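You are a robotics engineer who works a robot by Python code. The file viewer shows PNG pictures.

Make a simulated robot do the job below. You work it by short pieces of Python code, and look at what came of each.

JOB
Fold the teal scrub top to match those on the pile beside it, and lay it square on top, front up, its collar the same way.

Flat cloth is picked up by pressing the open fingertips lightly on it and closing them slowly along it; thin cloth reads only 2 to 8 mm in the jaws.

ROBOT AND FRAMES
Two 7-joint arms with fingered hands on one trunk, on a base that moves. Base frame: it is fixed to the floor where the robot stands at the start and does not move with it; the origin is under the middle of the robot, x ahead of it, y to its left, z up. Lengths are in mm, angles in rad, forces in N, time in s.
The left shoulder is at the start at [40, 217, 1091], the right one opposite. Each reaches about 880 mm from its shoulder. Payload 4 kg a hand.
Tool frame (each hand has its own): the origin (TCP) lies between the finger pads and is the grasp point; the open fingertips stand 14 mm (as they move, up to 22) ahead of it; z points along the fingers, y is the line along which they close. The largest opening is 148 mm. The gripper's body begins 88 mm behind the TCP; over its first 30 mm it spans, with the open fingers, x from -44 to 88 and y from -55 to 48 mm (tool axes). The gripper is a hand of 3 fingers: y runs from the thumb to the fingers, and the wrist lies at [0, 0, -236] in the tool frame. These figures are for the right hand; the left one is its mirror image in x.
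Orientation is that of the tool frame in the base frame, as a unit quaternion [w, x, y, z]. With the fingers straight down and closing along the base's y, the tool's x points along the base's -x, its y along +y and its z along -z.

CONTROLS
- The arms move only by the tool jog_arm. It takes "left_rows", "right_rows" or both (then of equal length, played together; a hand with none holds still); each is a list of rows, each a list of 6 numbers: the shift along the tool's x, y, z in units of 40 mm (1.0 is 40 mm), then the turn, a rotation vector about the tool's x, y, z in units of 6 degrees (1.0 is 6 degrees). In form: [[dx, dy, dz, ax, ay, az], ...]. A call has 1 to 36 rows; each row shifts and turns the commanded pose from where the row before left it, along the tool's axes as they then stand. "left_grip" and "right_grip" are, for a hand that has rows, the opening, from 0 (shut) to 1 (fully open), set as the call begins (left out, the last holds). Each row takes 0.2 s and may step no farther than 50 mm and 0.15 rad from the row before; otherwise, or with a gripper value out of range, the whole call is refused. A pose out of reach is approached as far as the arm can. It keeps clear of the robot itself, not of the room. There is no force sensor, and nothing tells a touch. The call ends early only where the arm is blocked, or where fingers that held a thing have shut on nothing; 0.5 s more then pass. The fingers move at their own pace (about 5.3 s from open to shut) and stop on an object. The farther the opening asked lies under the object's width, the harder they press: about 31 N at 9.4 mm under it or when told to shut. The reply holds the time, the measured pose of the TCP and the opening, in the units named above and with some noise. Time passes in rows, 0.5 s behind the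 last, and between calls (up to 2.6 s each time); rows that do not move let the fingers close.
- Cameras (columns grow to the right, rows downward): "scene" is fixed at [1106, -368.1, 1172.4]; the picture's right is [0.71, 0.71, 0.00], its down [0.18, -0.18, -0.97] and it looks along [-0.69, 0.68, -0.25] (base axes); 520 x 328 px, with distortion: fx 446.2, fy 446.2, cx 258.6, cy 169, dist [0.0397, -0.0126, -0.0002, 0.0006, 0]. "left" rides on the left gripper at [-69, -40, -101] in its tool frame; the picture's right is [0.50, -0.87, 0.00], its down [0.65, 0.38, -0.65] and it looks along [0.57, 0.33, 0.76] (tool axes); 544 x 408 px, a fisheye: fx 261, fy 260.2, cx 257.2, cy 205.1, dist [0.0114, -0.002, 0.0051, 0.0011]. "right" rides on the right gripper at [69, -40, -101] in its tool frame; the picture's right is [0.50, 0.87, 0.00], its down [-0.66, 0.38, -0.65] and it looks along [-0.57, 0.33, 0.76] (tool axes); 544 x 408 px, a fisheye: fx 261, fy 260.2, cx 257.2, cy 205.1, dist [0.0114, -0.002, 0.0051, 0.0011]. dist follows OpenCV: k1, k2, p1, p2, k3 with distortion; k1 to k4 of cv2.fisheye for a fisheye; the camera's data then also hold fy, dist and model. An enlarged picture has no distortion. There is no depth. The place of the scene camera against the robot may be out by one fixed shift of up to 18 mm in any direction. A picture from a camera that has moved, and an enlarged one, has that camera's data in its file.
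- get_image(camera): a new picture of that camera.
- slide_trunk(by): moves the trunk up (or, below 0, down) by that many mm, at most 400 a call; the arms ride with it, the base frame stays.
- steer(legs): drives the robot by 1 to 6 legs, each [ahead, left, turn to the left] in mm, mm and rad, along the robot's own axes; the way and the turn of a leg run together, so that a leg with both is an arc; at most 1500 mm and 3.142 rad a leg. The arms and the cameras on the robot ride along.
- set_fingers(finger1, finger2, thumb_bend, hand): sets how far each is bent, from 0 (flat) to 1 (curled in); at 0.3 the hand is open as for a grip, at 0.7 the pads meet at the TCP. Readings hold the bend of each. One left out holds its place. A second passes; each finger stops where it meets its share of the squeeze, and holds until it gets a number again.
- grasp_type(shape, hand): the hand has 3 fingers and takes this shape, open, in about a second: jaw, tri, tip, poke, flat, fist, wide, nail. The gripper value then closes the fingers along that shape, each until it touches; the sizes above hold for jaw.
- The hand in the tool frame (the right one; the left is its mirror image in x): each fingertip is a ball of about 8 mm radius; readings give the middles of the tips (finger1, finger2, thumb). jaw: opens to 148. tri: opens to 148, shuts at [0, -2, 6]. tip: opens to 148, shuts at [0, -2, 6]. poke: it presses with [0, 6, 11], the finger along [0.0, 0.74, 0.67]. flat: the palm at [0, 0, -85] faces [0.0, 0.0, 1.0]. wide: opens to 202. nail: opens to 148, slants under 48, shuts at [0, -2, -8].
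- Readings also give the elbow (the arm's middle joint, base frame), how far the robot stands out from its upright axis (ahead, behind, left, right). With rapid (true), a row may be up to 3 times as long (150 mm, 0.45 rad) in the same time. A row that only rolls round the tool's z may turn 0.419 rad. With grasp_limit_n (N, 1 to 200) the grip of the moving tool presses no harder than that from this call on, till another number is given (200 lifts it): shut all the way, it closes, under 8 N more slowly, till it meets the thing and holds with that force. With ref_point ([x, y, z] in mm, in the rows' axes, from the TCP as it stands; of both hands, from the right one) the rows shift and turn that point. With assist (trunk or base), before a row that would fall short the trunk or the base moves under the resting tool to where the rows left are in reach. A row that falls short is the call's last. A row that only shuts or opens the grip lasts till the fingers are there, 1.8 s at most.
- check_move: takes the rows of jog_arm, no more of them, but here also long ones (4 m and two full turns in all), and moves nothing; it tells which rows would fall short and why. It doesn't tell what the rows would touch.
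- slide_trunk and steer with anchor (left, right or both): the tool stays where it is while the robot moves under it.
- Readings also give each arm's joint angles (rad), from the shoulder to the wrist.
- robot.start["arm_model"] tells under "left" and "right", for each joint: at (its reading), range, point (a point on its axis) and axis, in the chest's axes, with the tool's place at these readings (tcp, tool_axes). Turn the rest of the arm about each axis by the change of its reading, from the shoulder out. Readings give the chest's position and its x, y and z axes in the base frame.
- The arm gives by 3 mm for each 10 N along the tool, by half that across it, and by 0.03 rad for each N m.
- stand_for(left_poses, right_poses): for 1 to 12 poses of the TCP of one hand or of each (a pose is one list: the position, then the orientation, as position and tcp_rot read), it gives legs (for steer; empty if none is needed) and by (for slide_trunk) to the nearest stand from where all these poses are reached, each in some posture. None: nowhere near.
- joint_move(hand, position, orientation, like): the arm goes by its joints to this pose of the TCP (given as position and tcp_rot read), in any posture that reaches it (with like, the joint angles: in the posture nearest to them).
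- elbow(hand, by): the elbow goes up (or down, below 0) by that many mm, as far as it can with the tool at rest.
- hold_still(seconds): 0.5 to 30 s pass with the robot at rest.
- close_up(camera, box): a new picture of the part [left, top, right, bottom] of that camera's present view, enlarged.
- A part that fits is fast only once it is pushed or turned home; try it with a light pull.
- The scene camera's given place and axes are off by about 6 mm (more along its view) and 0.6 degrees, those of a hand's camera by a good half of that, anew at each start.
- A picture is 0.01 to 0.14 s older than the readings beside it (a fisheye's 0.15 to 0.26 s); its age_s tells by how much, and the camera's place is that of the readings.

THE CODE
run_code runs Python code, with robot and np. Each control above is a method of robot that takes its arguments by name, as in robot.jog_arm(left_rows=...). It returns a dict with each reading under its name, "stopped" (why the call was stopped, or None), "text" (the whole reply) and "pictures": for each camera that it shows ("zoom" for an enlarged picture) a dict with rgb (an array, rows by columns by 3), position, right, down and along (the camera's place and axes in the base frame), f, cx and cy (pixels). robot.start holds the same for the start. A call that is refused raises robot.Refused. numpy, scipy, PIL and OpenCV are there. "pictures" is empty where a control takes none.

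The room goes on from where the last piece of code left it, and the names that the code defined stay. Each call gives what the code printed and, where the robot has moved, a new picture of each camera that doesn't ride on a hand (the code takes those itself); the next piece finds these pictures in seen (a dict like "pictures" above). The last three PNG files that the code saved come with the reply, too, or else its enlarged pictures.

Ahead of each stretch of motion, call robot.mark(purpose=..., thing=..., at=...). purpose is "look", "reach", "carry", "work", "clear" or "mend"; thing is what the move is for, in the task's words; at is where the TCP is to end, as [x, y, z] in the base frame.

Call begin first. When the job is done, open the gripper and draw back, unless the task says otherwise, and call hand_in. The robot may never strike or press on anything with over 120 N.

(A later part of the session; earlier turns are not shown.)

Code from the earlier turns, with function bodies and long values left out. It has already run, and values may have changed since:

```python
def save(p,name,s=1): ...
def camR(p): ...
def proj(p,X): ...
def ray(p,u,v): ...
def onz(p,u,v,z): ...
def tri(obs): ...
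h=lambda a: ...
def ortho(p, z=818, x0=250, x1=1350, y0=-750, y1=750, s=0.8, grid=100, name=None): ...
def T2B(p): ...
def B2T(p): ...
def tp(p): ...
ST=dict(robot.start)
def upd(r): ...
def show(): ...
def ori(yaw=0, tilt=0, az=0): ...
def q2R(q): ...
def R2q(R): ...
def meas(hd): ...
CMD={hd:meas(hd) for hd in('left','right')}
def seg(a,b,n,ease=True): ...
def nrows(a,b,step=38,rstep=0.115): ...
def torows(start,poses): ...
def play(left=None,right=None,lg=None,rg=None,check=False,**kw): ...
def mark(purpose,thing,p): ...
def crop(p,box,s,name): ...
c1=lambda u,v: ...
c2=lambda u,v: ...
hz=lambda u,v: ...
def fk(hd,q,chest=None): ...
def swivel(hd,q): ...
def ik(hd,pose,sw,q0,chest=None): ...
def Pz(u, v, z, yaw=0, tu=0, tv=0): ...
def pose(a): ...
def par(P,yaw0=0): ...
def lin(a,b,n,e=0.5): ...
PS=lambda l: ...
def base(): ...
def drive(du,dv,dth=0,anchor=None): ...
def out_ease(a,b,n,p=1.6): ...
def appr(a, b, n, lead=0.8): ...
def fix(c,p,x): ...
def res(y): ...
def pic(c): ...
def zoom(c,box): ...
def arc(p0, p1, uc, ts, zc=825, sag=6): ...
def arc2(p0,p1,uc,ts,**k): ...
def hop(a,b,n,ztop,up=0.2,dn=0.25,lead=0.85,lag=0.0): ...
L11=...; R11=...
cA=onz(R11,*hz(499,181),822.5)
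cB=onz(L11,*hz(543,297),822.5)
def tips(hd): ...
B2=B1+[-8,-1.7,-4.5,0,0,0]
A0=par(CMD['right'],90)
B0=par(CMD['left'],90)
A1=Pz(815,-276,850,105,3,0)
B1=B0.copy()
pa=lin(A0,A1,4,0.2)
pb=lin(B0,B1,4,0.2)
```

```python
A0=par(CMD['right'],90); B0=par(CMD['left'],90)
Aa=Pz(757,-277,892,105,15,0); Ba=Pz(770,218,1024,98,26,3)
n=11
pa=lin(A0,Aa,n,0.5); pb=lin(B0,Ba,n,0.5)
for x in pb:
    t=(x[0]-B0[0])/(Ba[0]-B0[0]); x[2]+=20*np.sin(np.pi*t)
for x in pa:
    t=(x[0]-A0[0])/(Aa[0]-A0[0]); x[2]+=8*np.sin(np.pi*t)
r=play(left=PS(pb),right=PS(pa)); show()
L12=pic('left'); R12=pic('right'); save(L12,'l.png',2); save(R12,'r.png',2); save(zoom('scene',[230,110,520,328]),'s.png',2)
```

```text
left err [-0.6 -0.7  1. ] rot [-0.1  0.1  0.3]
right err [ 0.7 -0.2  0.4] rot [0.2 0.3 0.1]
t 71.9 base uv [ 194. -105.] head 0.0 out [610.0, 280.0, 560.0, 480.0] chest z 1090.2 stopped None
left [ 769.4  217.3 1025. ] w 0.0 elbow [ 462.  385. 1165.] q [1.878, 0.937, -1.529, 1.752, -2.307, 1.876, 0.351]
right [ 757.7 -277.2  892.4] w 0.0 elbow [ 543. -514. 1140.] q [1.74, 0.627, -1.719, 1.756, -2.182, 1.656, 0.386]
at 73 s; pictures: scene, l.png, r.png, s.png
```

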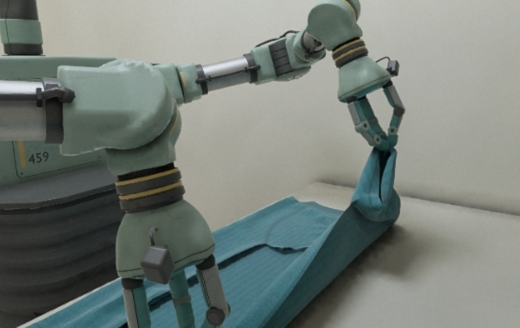

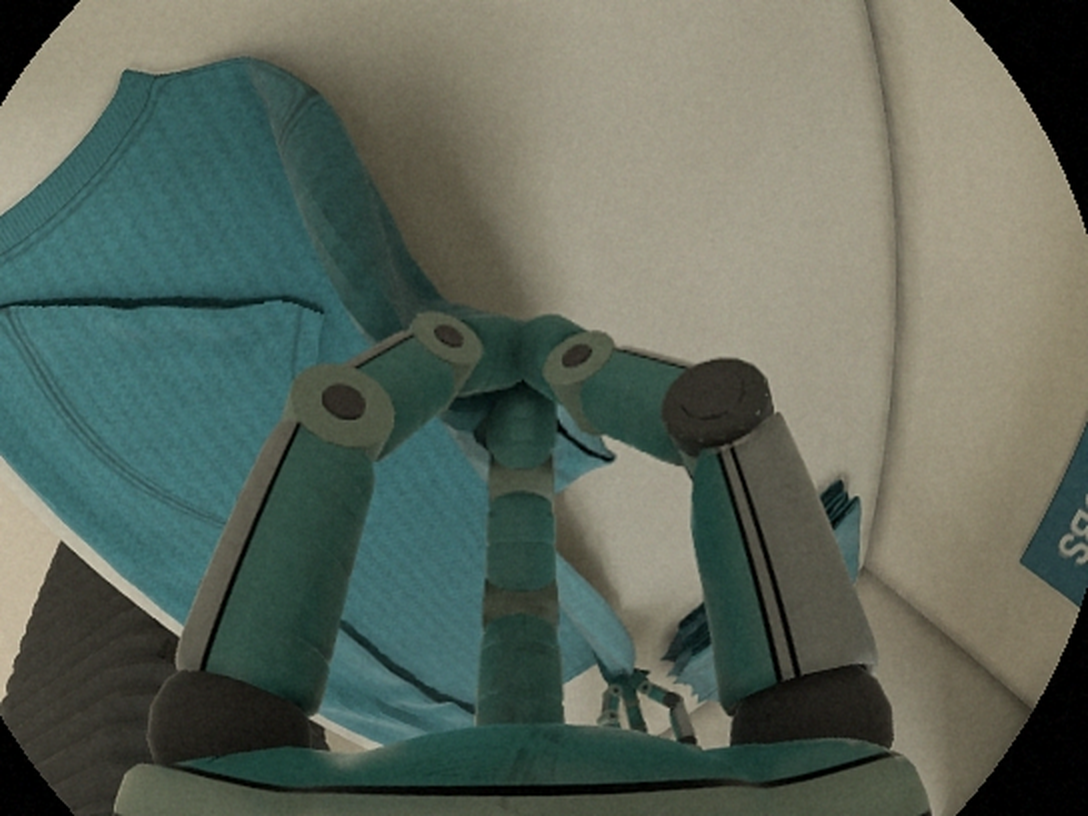

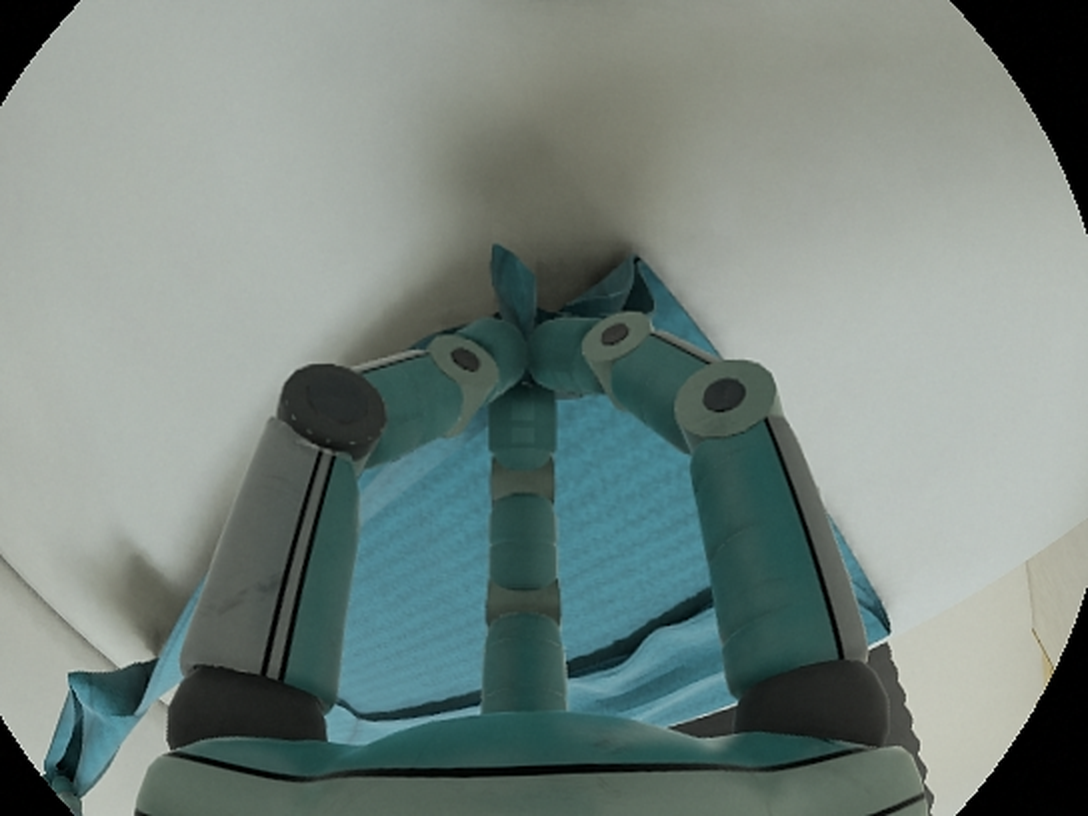

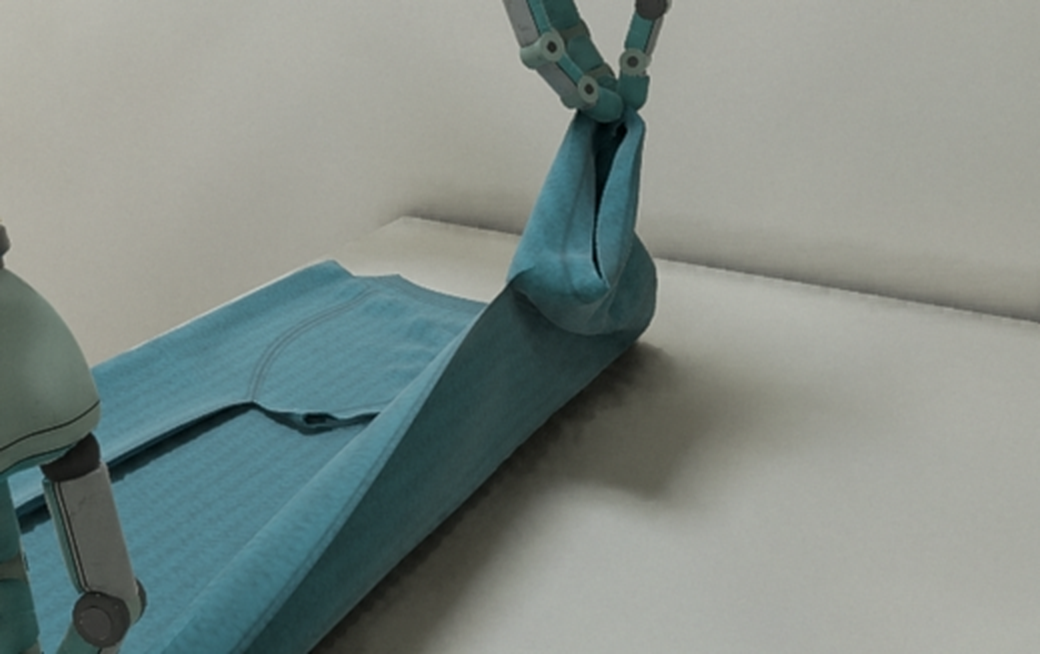

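```python
Z=zoom('scene',[230,110,520,328])
for uv in [(315,653),(450,510),(560,405),(640,340)]: print([onz(Z,*hz(*uv),z).round() for z in (820,830)])
print('hem',onz(R12,*hz(638,259),826).round(),onz(R12,*hz(638,259),838).round(),'near hem',onz(R12,*hz(889,632),826).round())
print('collar',onz(L12,*hz(123,70),822).round(), 'shoulder',[onz(L12,*hz(240,58),z).round() for z in (825,845)])
ortho(L12,z=826,x0=420,x1=900,y0=-380,y1=450,s=1.4,grid=50,name='o1.png')
```

```text
[array([759., -99., 820.]), array([ 767., -112.,  830.])]
[array([752.,  54., 820.]), array([760.,  37., 830.])]
[array([750., 219., 820.]), array([758., 197., 830.])]
[array([755., 360., 820.]), array([763., 334., 830.])]
hem [ 750. -310.  826.] [ 753. -311.  838.] near hem [ 478. -306.  826.]
collar [695. 392. 822.] shoulder [array([753., 359., 825.]), array([753., 354., 845.])]
at 76 s; pictures: o1.png
```

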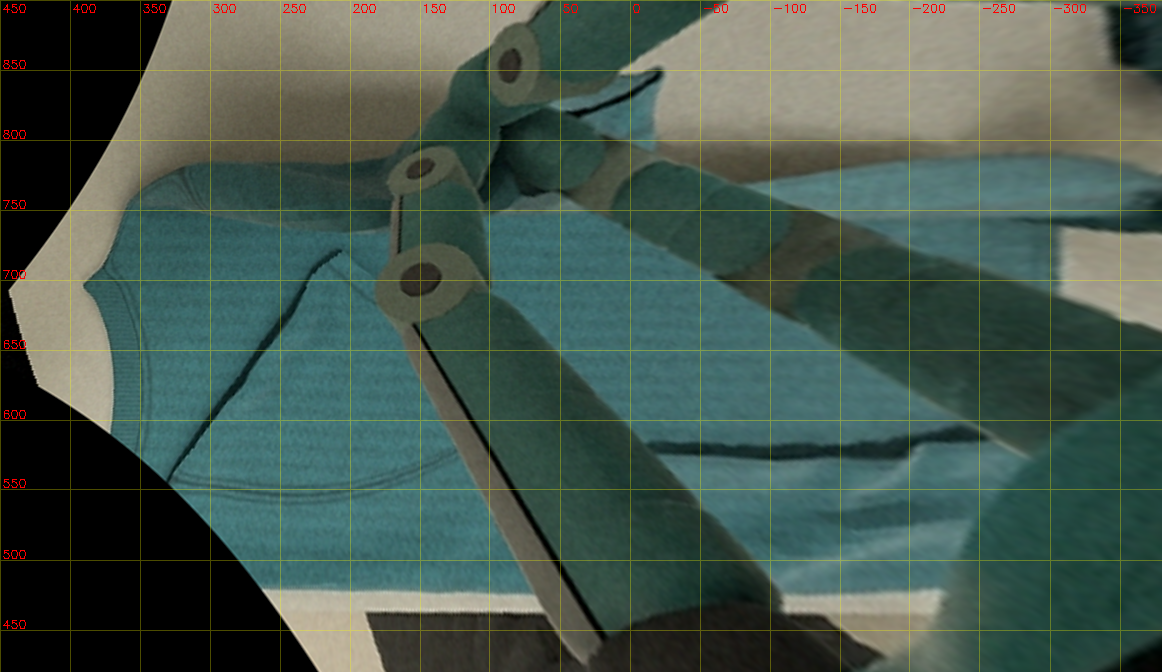

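```python
show()
mark('work','scrub top: fold the far side in',[580,218,857])
A0=par(CMD['right'],90); B0=par(CMD['left'],90); print(A0.round(),B0.round())
A1=Pz(711,-278,850,105,36,0); B1=Pz(580,218,857,96,25,0)
n=12
pa=lin(A0,A1,n,0.5); pb=lin(B0,B1,n,0.5)
for x in pb:
    t=(x[0]-B0[0])/(B1[0]-B0[0]); x[2]+=18*np.sin(np.pi*t**0.6)
for x in pa:
    t=(x[0]-A0[0])/(A1[0]-A0[0]); x[2]+=4*np.sin(np.pi*t)
c=play(left=PS(pb),right=PS(pa),check=True)
if 'every row' in c['text']:
    r=play(left=PS(pb),right=PS(pa)); show()
    R13=pic('right'); L13=pic('left'); save(R13,'r.png',2); save(L13,'l.png',2)
    S13=zoom('scene',[170,150,450,328]); save(S13,'s.png',2)
```

```text
t 71.9 base uv [ 194. -105.] head 0.0 out [610.0, 280.0, 560.0, 480.0] chest z 1090.2 stopped None
left [ 769.4  217.3 1025. ] w 0.0 elbow [ 462.  385. 1165.] q [1.878, 0.937, -1.529, 1.752, -2.307, 1.876, 0.351]
right [ 757.7 -277.2  892.4] w 0.0 elbow [ 543. -514. 1140.] q [1.74, 0.627, -1.719, 1.756, -2.182, 1.656, 0.386]
[ 757. -277.  892.  105.   15.    0.] [ 770.  218. 1024.   98.   26.    3.]
every row is in reach
left fingertips at the last pose, as now bent (base frame): [[532.0, 320.0, 851.0], [534.0, 306.0, 851.0], [542.0, 318.0, 854.0]]
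right fingertips at the last pose, as now bent (base frame): [[751.0, -158.0, 844.0], [745.0, -143.0, 841.0], [758.0, -146.0, 849.0]]
left err [0.4 0.  0.9] rot [-0.   0.1  0.1]
right err [-0.1  0.2  0.3] rot [ 0.   0.1 -0.2]
t 79.5 base uv [ 194. -105.] head 0.0 out [540.0, 280.0, 630.0, 510.0] chest z 1090.2 stopped None
left [580.4 218.  857.9] w 0.0 elbow [ 339.  460. 1083.] q [1.494, 1.358, -1.564, 2.519, -2.541, 1.649, 0.817]
right [ 710.9 -277.8  850.3] w 0.0 elbow [ 524. -548. 1100.] q [1.628, 0.737, -1.826, 2.246, -2.812, 1.655, 0.887]
at 81 s; pictures: scene, r.png, l.png, s.png
```

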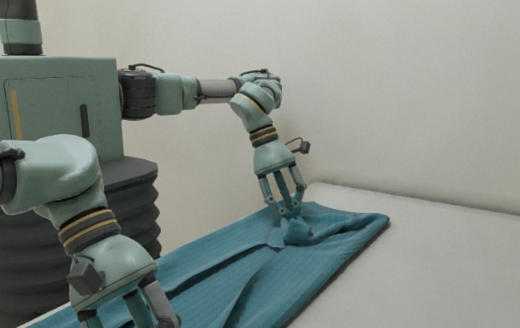

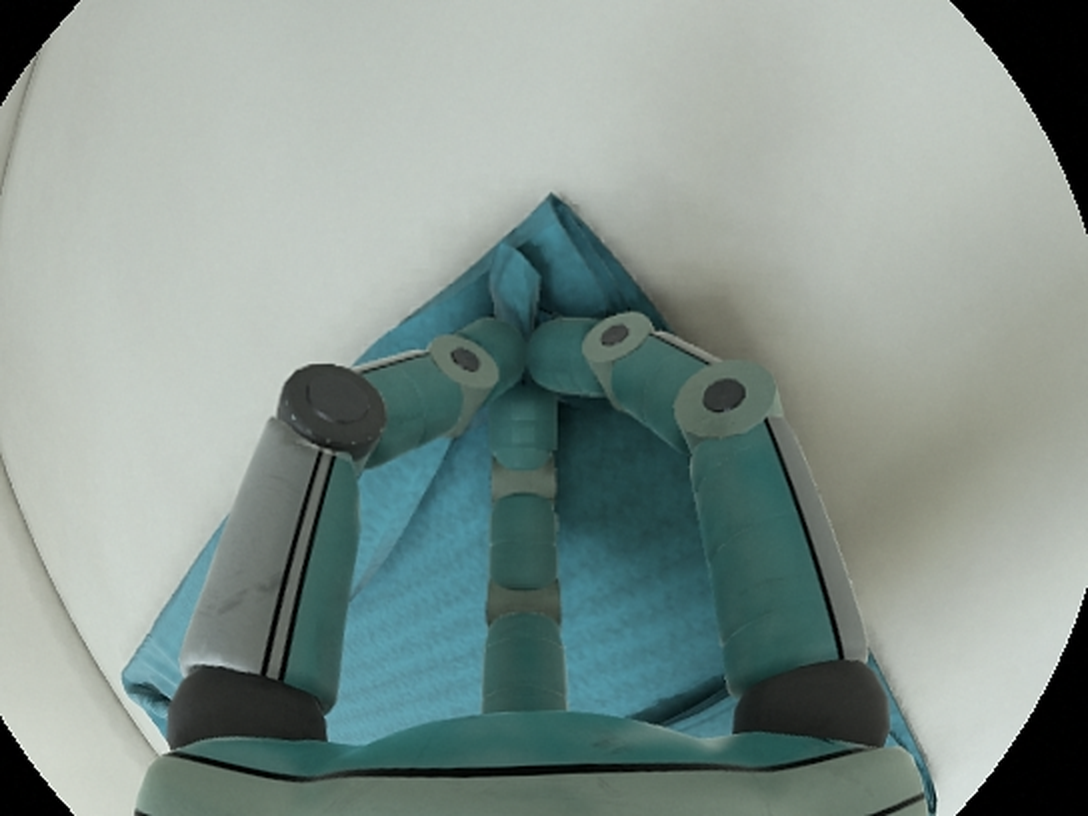

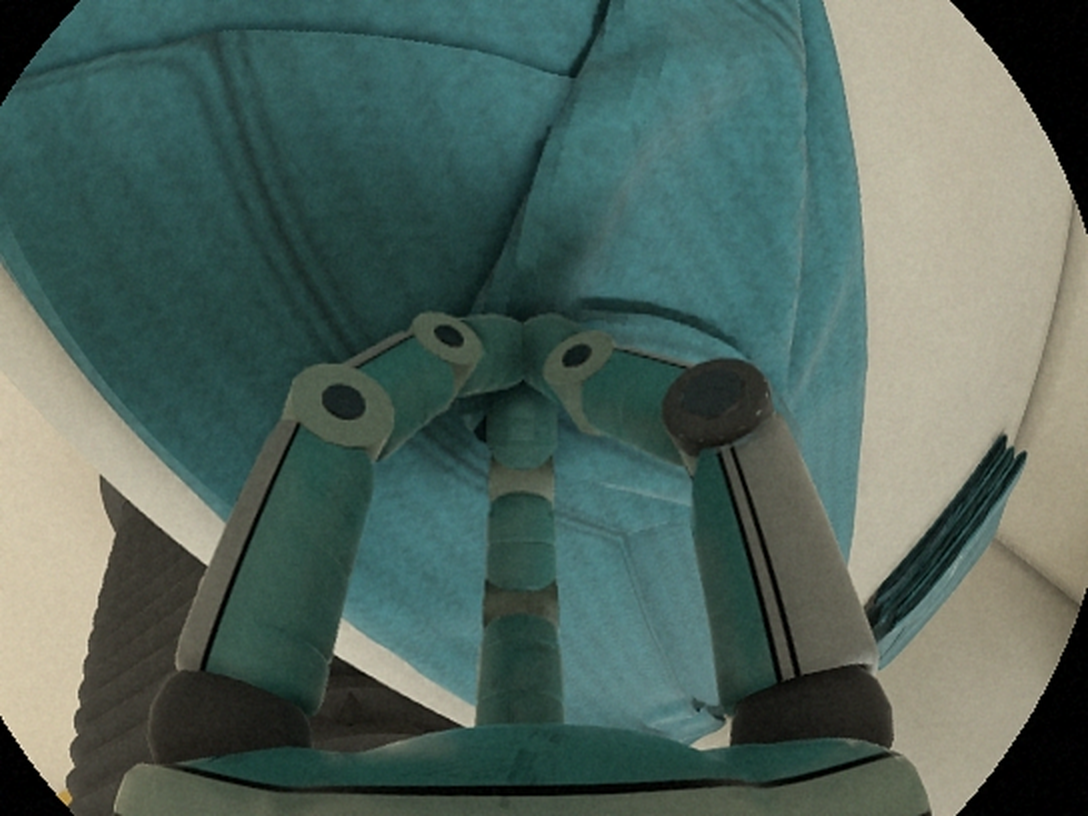

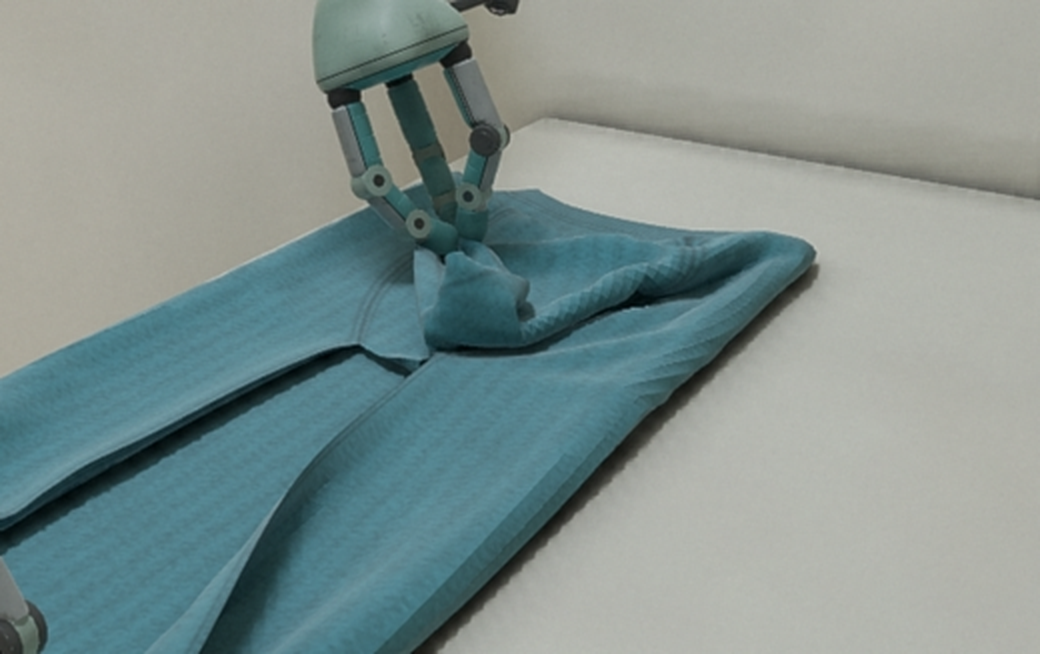

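```python
for uv in [(430,650),(560,520),(680,385),(760,310),(816,258)]: print('S',onz(S13,*hz(*uv),824).round())
for uv in [(553,194),(460,275),(355,360),(228,515),(122,675)]: print('R',onz(R13,*hz(*uv),828).round())
for uv in [(825,0),(860,200),(866,400),(850,560)]: print('L far',onz(L13,*hz(*uv),830).round())
for uv in [(0,262),(100,410),(220,520),(345,622),(470,700)]: print('L near',onz(L13,*hz(*uv),827).round())
ortho(S13,z=832,x0=420,x1=900,y0=-380,y1=450,s=1.4,grid=50,name='o1.png')
ortho(L13,z=832,x0=420,x1=900,y0=-380,y1=450,s=1.4,grid=50,name='o2.png')
ZS1=zoom('scene',[255,195,395,275]); save(ZS1,'s.png',2)
```

```text
S [ 760. -103.  824.]
S [757.   5. 824.]
S [746. 154. 824.]
S [745. 267. 824.]
S [744. 362. 824.]
R [ 751. -309.  828.]
R [ 752. -271.  828.]
R [ 758. -219.  828.]
R [757. -89. 828.]
R [748. 385. 828.]
L far [758. 270. 830.]
L far [758. 182. 830.]
L far [759.  55. 830.]
L far [ 764. -146.  830.]
L near [487. 317. 827.]
L near [481. 268. 827.]
L near [482. 217. 827.]
L near [481. 149. 827.]
L near [482.  48. 827.]
at 83 s; pictures: o1.png, o2.png, s.png
```

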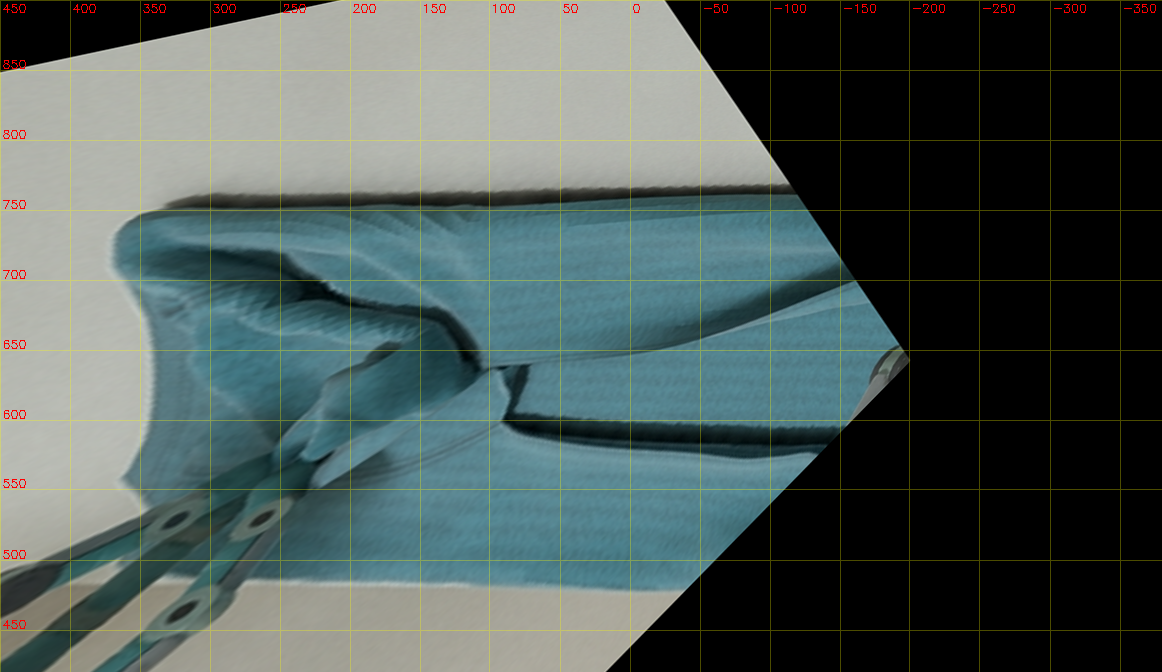

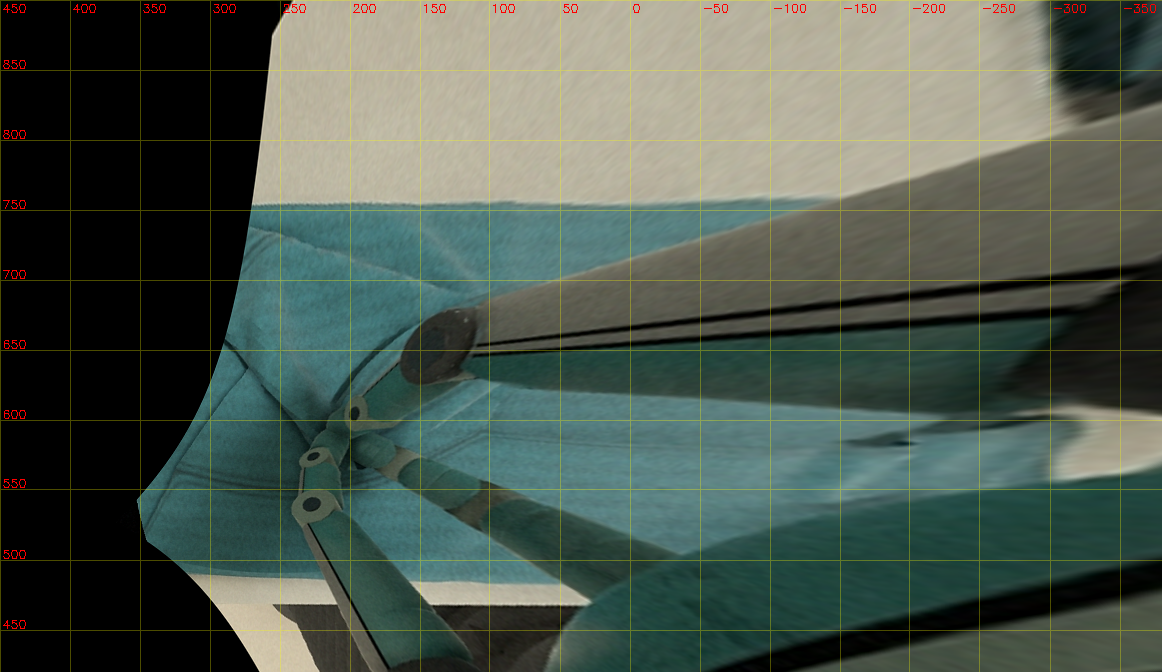

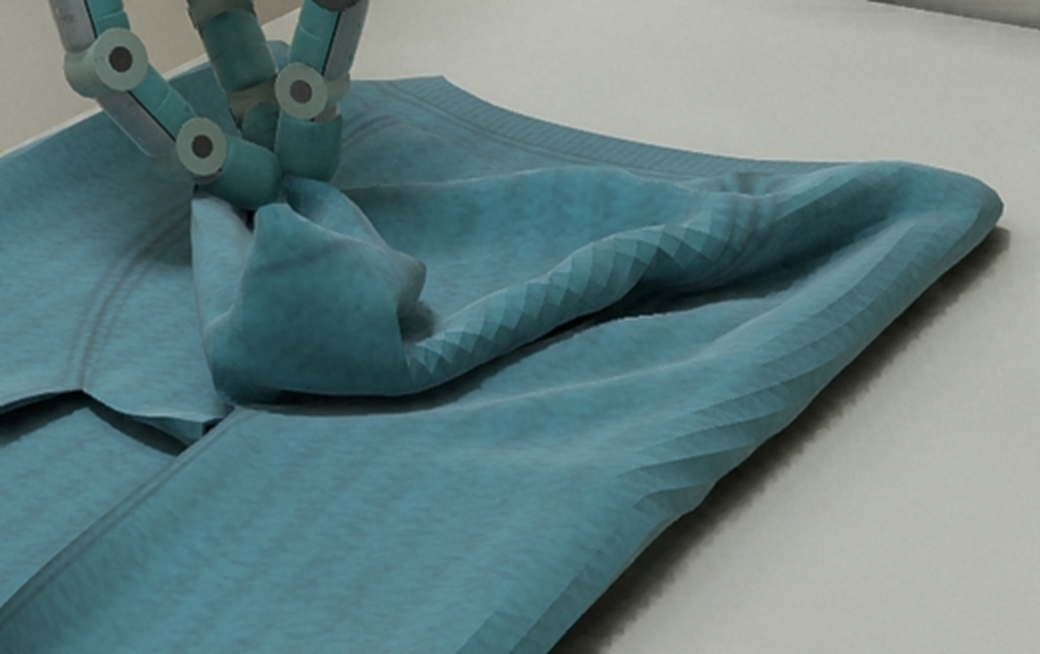

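```python
mark('clear','scrub top: far flap',[566,218,868])
A0=par(CMD['right'],90); B0=par(CMD['left'],90)
A1=Pz(704,-278,862,105,15,0); B1=Pz(568,218,870,96,8,0)
r=play(left=PS(lin(B0,B1,9,0)),right=PS(lin(A0,A1,9,0)),lg=0.4,rg=0.4); show()
R14=pic('right'); L14=pic('left'); save(R14,'r.png',2); save(L14,'l.png',2)
ZS1=zoom('scene',[245,190,395,280]); save(ZS1,'s.png',2)
```

```text
left err [ 0.1 -0.1  0.7] rot [ 0.1 -0.   0.1]
right err [0.  0.  0.5] rot [-0.1 -0.2 -0. ]
t 86.6 base uv [ 194. -105.] head 0.0 out [570.0, 280.0, 620.0, 490.0] chest z 1090.2 stopped None
left [568.1 217.9 870.7] w 60.0 elbow [ 373.  448. 1095.] q [1.593, 1.26, -1.538, 2.339, -2.25, 1.868, 0.59]
right [ 704.  -278.   862.5] w 59.5 elbow [ 532. -536. 1122.] q [1.689, 0.695, -1.73, 1.993, -2.286, 1.663, 0.565]
at 87 s; pictures: scene, r.png, l.png, s.png
```

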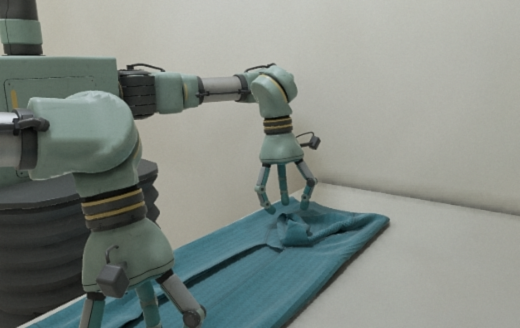

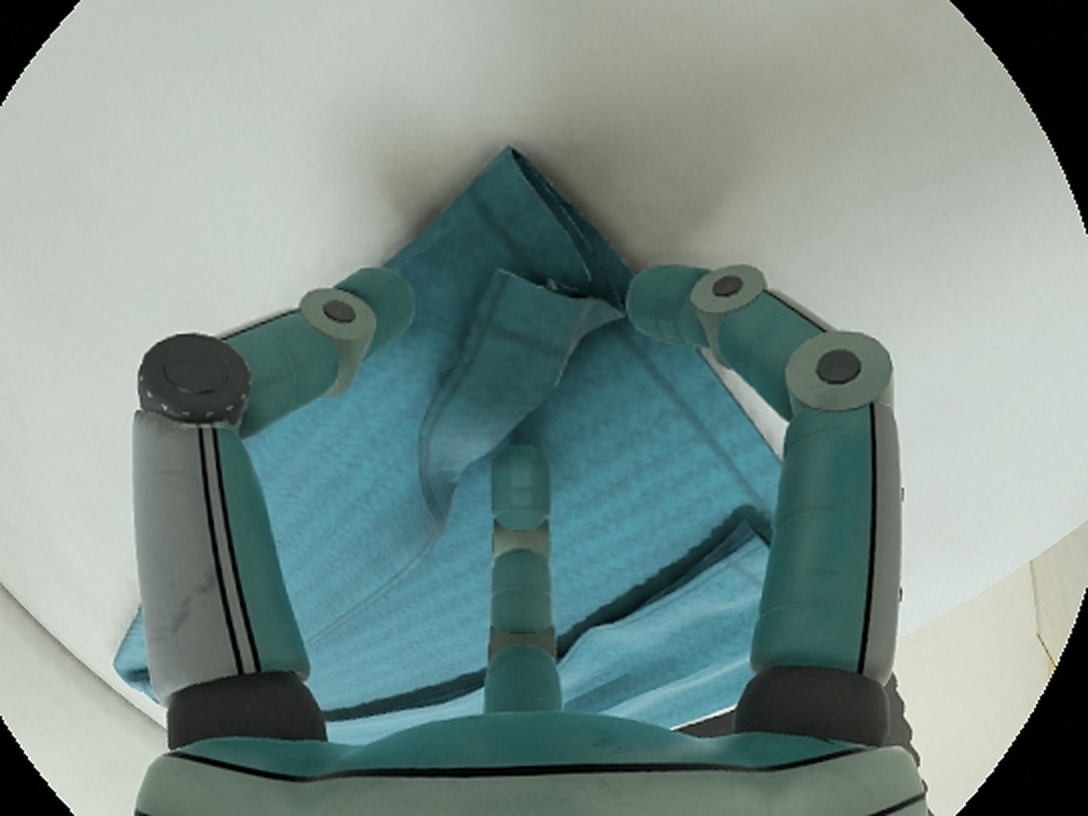

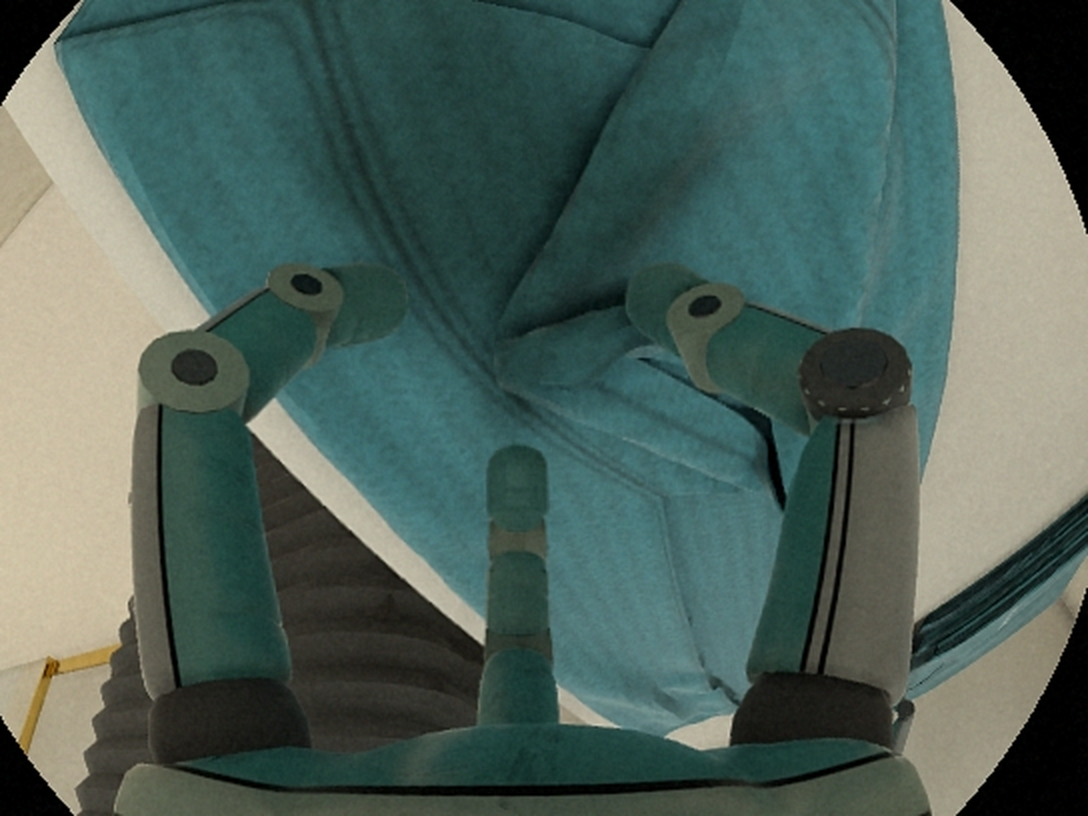

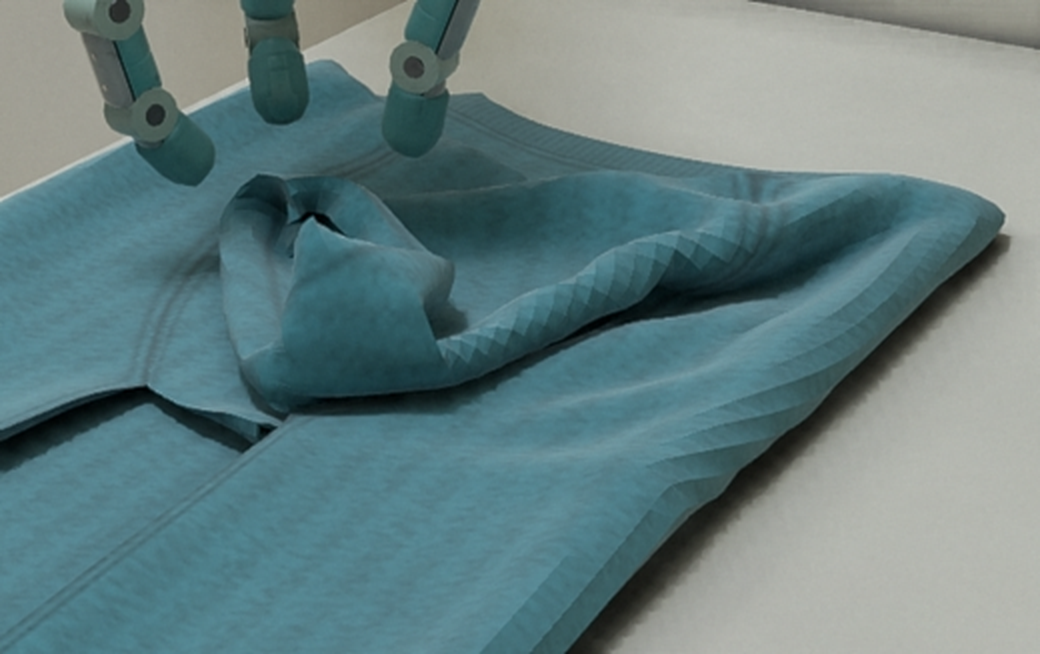

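```python
ZL=zoom('left',[235,120,425,290]); save(ZL,'l.png',2)
ortho(L14,z=840,x0=450,x1=800,y0=0,y1=400,s=2.5,grid=50,name='o1.png')
ortho(ZS1,z=840,x0=450,x1=800,y0=0,y1=400,s=2.5,grid=50,name='o2.png')
for z in(845,855,865): print(z,'hem corner',onz(R14,*hz(500,270),z).round(),'edge',onz(R14,*hz(422,440),z).round(),'cuff low',onz(ZS1,*hz(308,220),z).round())
```

```text
845 hem corner [ 728. -288.  845.] edge [ 706. -230.  845.] cuff low [590. 193. 845.]
855 hem corner [ 728. -291.  855.] edge [ 708. -237.  855.] cuff low [603. 170. 855.]
865 hem corner [ 729. -294.  865.] edge [ 710. -245.  865.] cuff low [617. 147. 865.]
at 87 s; pictures: l.png, o1.png, o2.png
```

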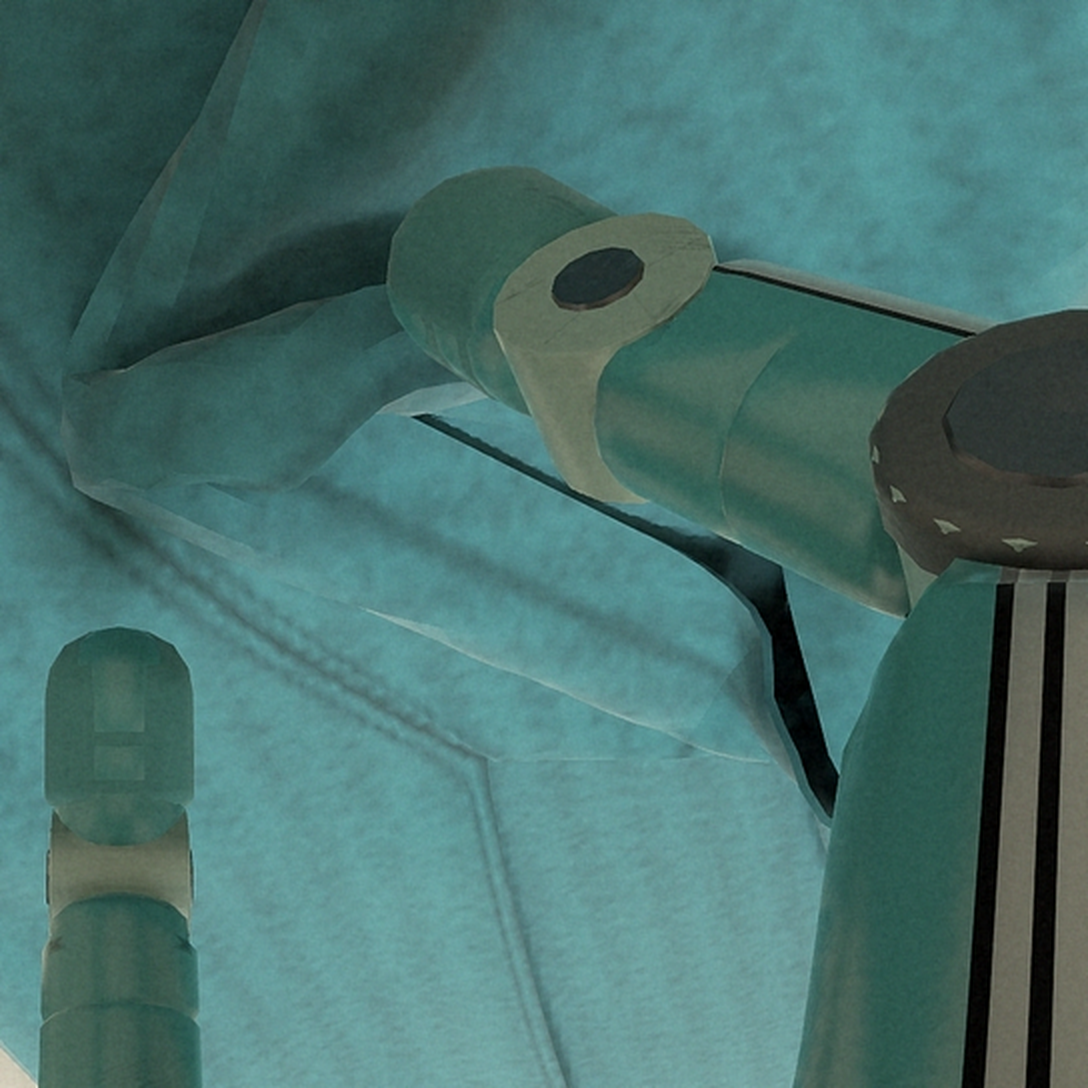

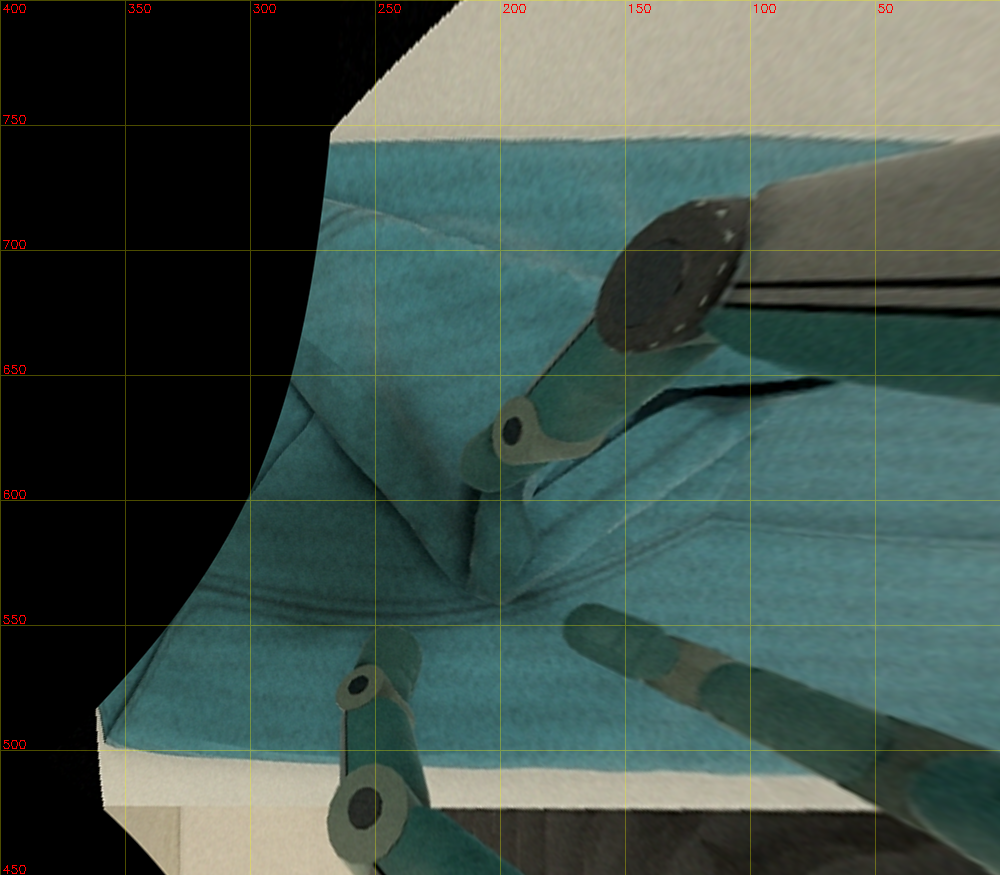

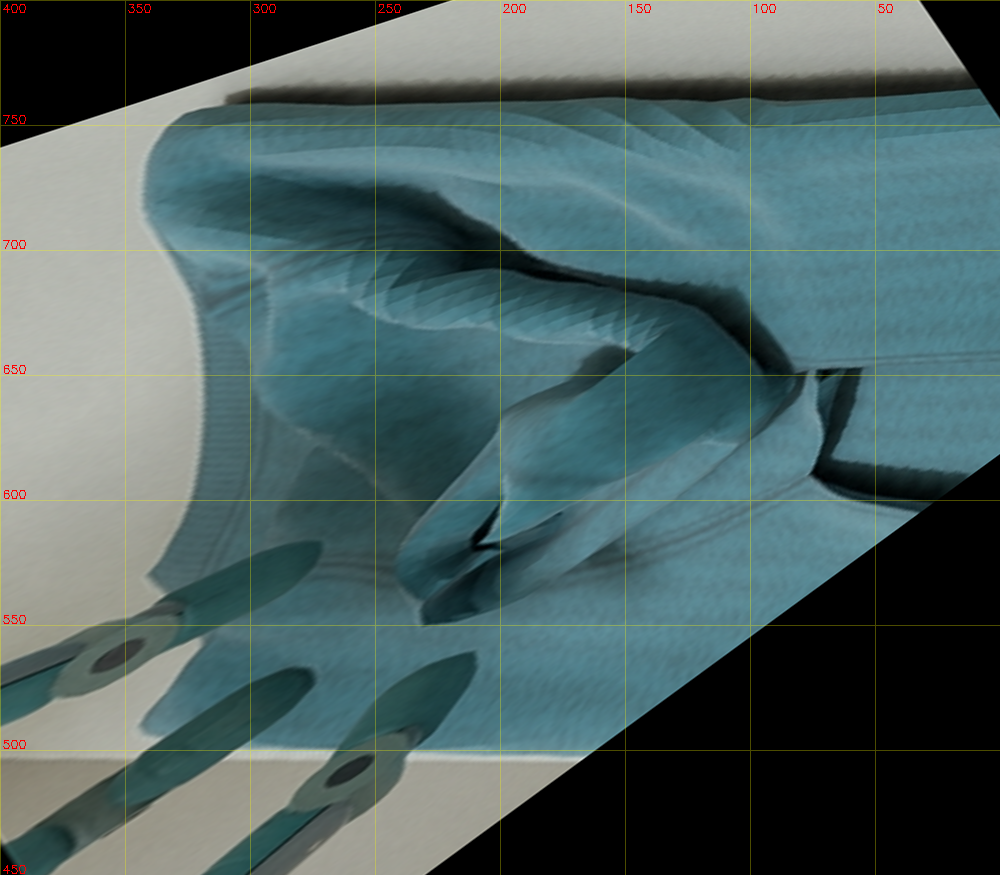

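```python
mark('work','scrub top: smooth the far flap flat',[520,138,857])
A0=par(CMD['right'],90); B0=par(CMD['left'],90)
d=np.array([np.cos(np.radians(200)),np.sin(np.radians(200))])
A1=Pz(727,-257,859,30,-15,0)
B1=Pz(706,204,868,50,22*d[0],22*d[1])
n=16
pa=hop(A0,A1,n,892,lag=0.05); pb=hop(B0,B1,n,912,lag=0.05)
A2=Pz(604,-262,848,30,-15,0); B2=B1.copy(); B2[:2]+=d*205; B2[2]=857
m=17
qa=lin(A1,A2,m,0.2); qb=lin(B1,B2,m,0.2)
for x in qa: x[2]=np.interp(x[0],[604,650,690,727],[848,849,854,859])
for x in qb: x[2]=np.interp(x[0],[B2[0],560,640,675,706],[858,856,855,857,868])
print(B2)
c=play(left=PS(pb+qb),right=PS(pa+qa),check=True)
if 'every row' in c['text']:
    r=play(left=PS(pb),right=PS(pa),lg=0.52); show(); print(tips('left'),tips('right'))
    R15=pic('right'); L15=pic('left'); save(R15,'r.png',2); save(L15,'l.png',2)
    ZS1=zoom('scene',[245,190,395,280]); save(ZS1,'s.png',2)
```

```text
[513.36301274 133.88587062 857.          50.         -20.67323766
  -7.52444315]
every row is in reach
left fingertips at the last pose, as now bent (base frame): [[479.0, 257.0, 846.0], [449.0, 202.0, 867.0], [512.0, 200.0, 846.0]]
right fingertips at the last pose, as now bent (base frame): [[603.0, -159.0, 852.0], [652.0, -117.0, 837.0], [663.0, -182.0, 837.0]]
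left err [ 0.4 -0.7  0.4] rot [-0.3  0.1 -0. ]
right err [ 0.9 -0.2  0.4] rot [-0.1 -0.2  0. ]
t 90.3 base uv [ 194. -105.] head 0.0 out [650.0, 280.0, 510.0, 410.0] chest z 1090.4 stopped None
left [706.4 203.3 868.4] w 76.8 elbow [ 523.  332. 1117.] q [1.682, 0.733, -1.791, 1.216, -1.899, 2.135, -0.962]
right [ 727.9 -257.2  859.4] w 59.5 elbow [ 579. -447. 1108.] q [1.63, 0.426, -1.686, 1.288, -1.991, 2.053, 1.216]
[[710.7 248.  853.8]
 [664.3 188.3 881.1]
 [739.  171.4 853.4]] [[ 689.4 -257.5  863.1]
 [ 744.9 -224.1  848.6]
 [ 744.9 -290.3  848.5]]
at 90 s; pictures: scene, r.png, l.png, s.png
```

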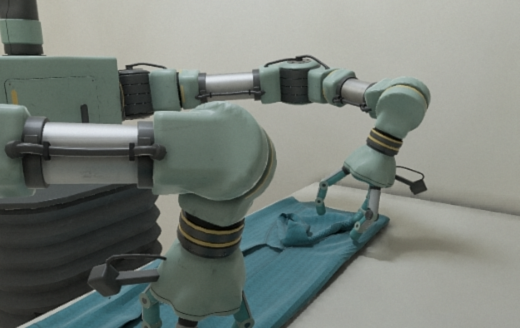

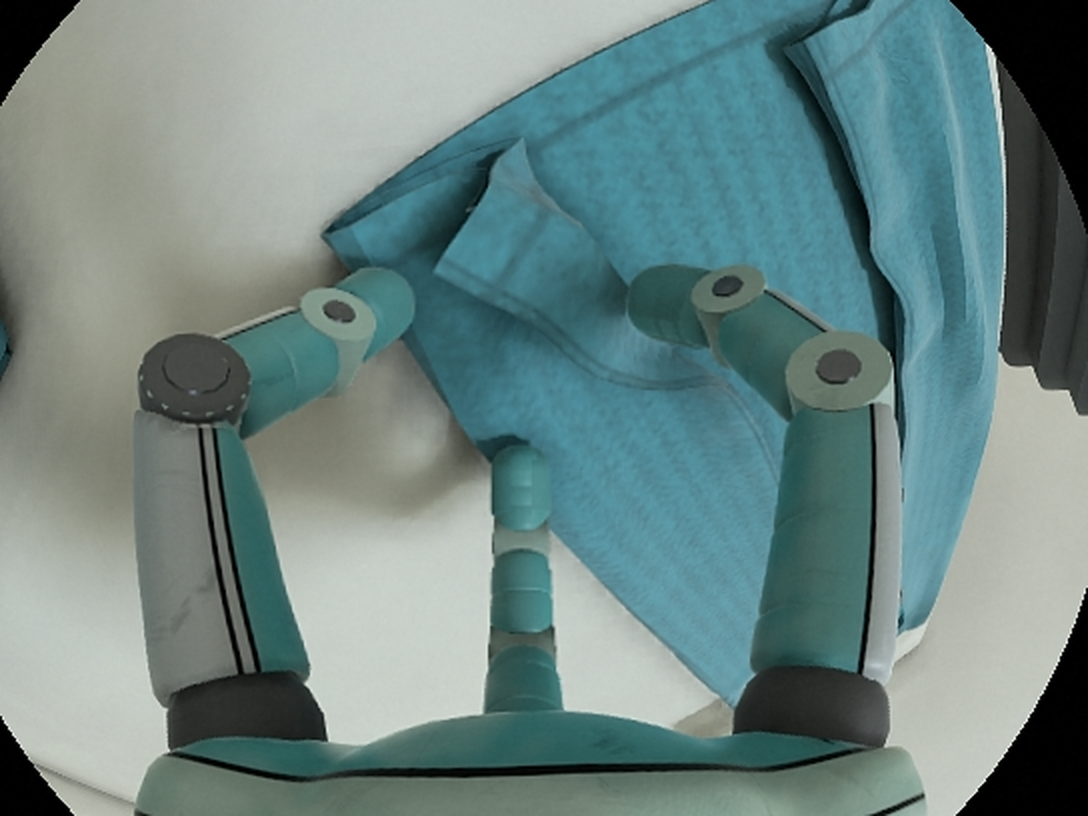

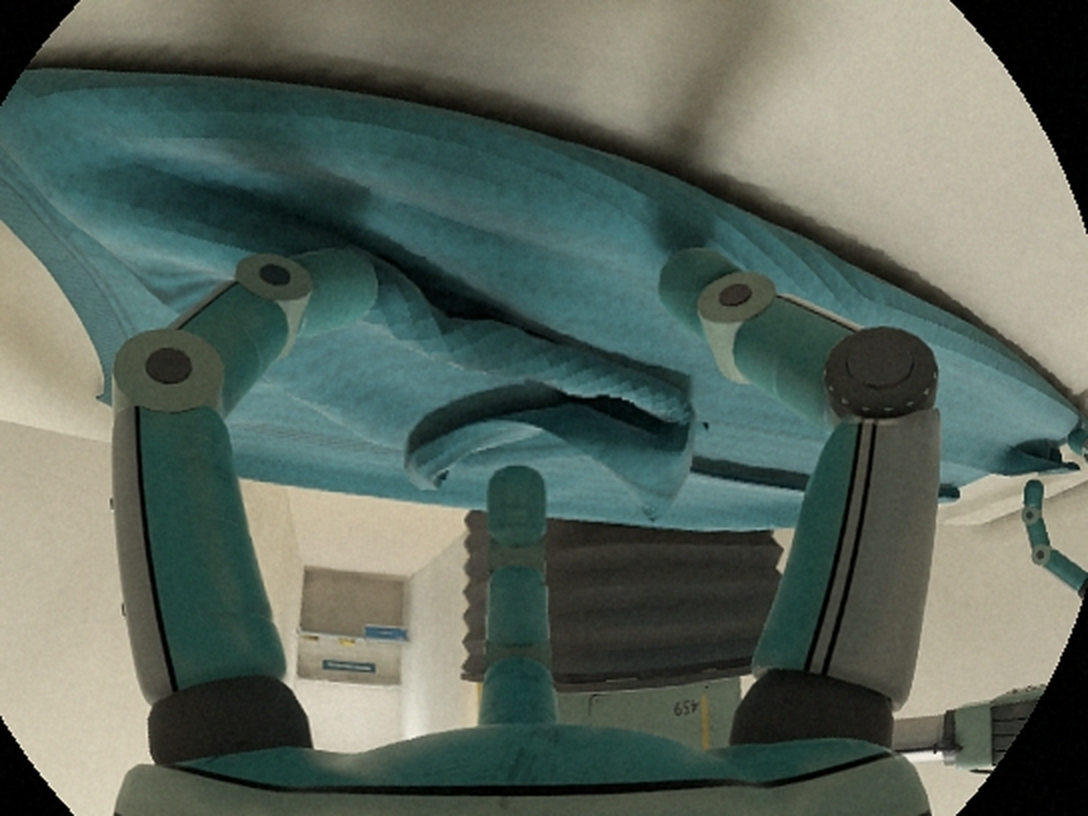

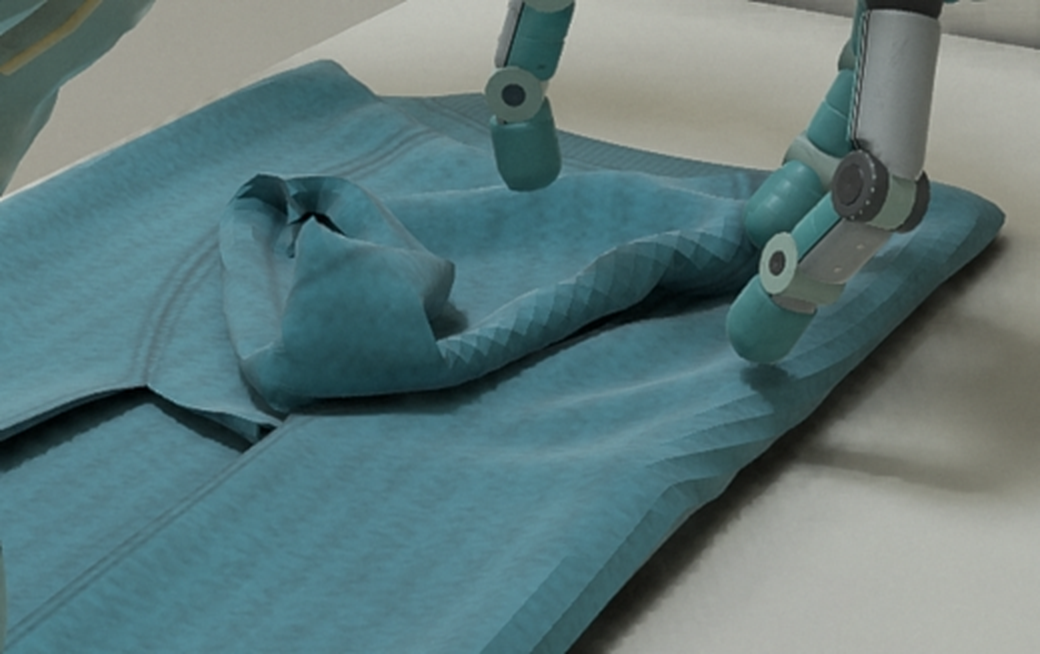

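```python
r=play(left=PS(qb),right=PS(qa)); show()
R15=pic('right'); L15=pic('left'); save(R15,'r.png',2); save(L15,'l.png',2)
ZS1=zoom('scene',[215,180,400,290]); save(ZS1,'s.png',2)
```

```text
left err [-0.  -0.7  0.8] rot [-0.  -0.1  0.1]
right err [ 0.7 -0.3  0.4] rot [-0.1 -0.2  0.2]
t 94.1 base uv [ 194. -105.] head 0.0 out [520.0, 280.0, 580.0, 470.0] chest z 1090.4 stopped None
left [513.3 133.2 858.8] w 77.2 elbow [ 450.  404. 1083.] q [1.534, 1.019, -1.562, 2.168, -1.85, 1.934, -0.176]
right [ 604.7 -262.3  848.4] w 59.5 elbow [ 546. -518. 1084.] q [1.548, 0.637, -1.58, 1.892, -2.018, 2.004, 1.644]
at 95 s; pictures: scene, r.png, l.png, s.png
```

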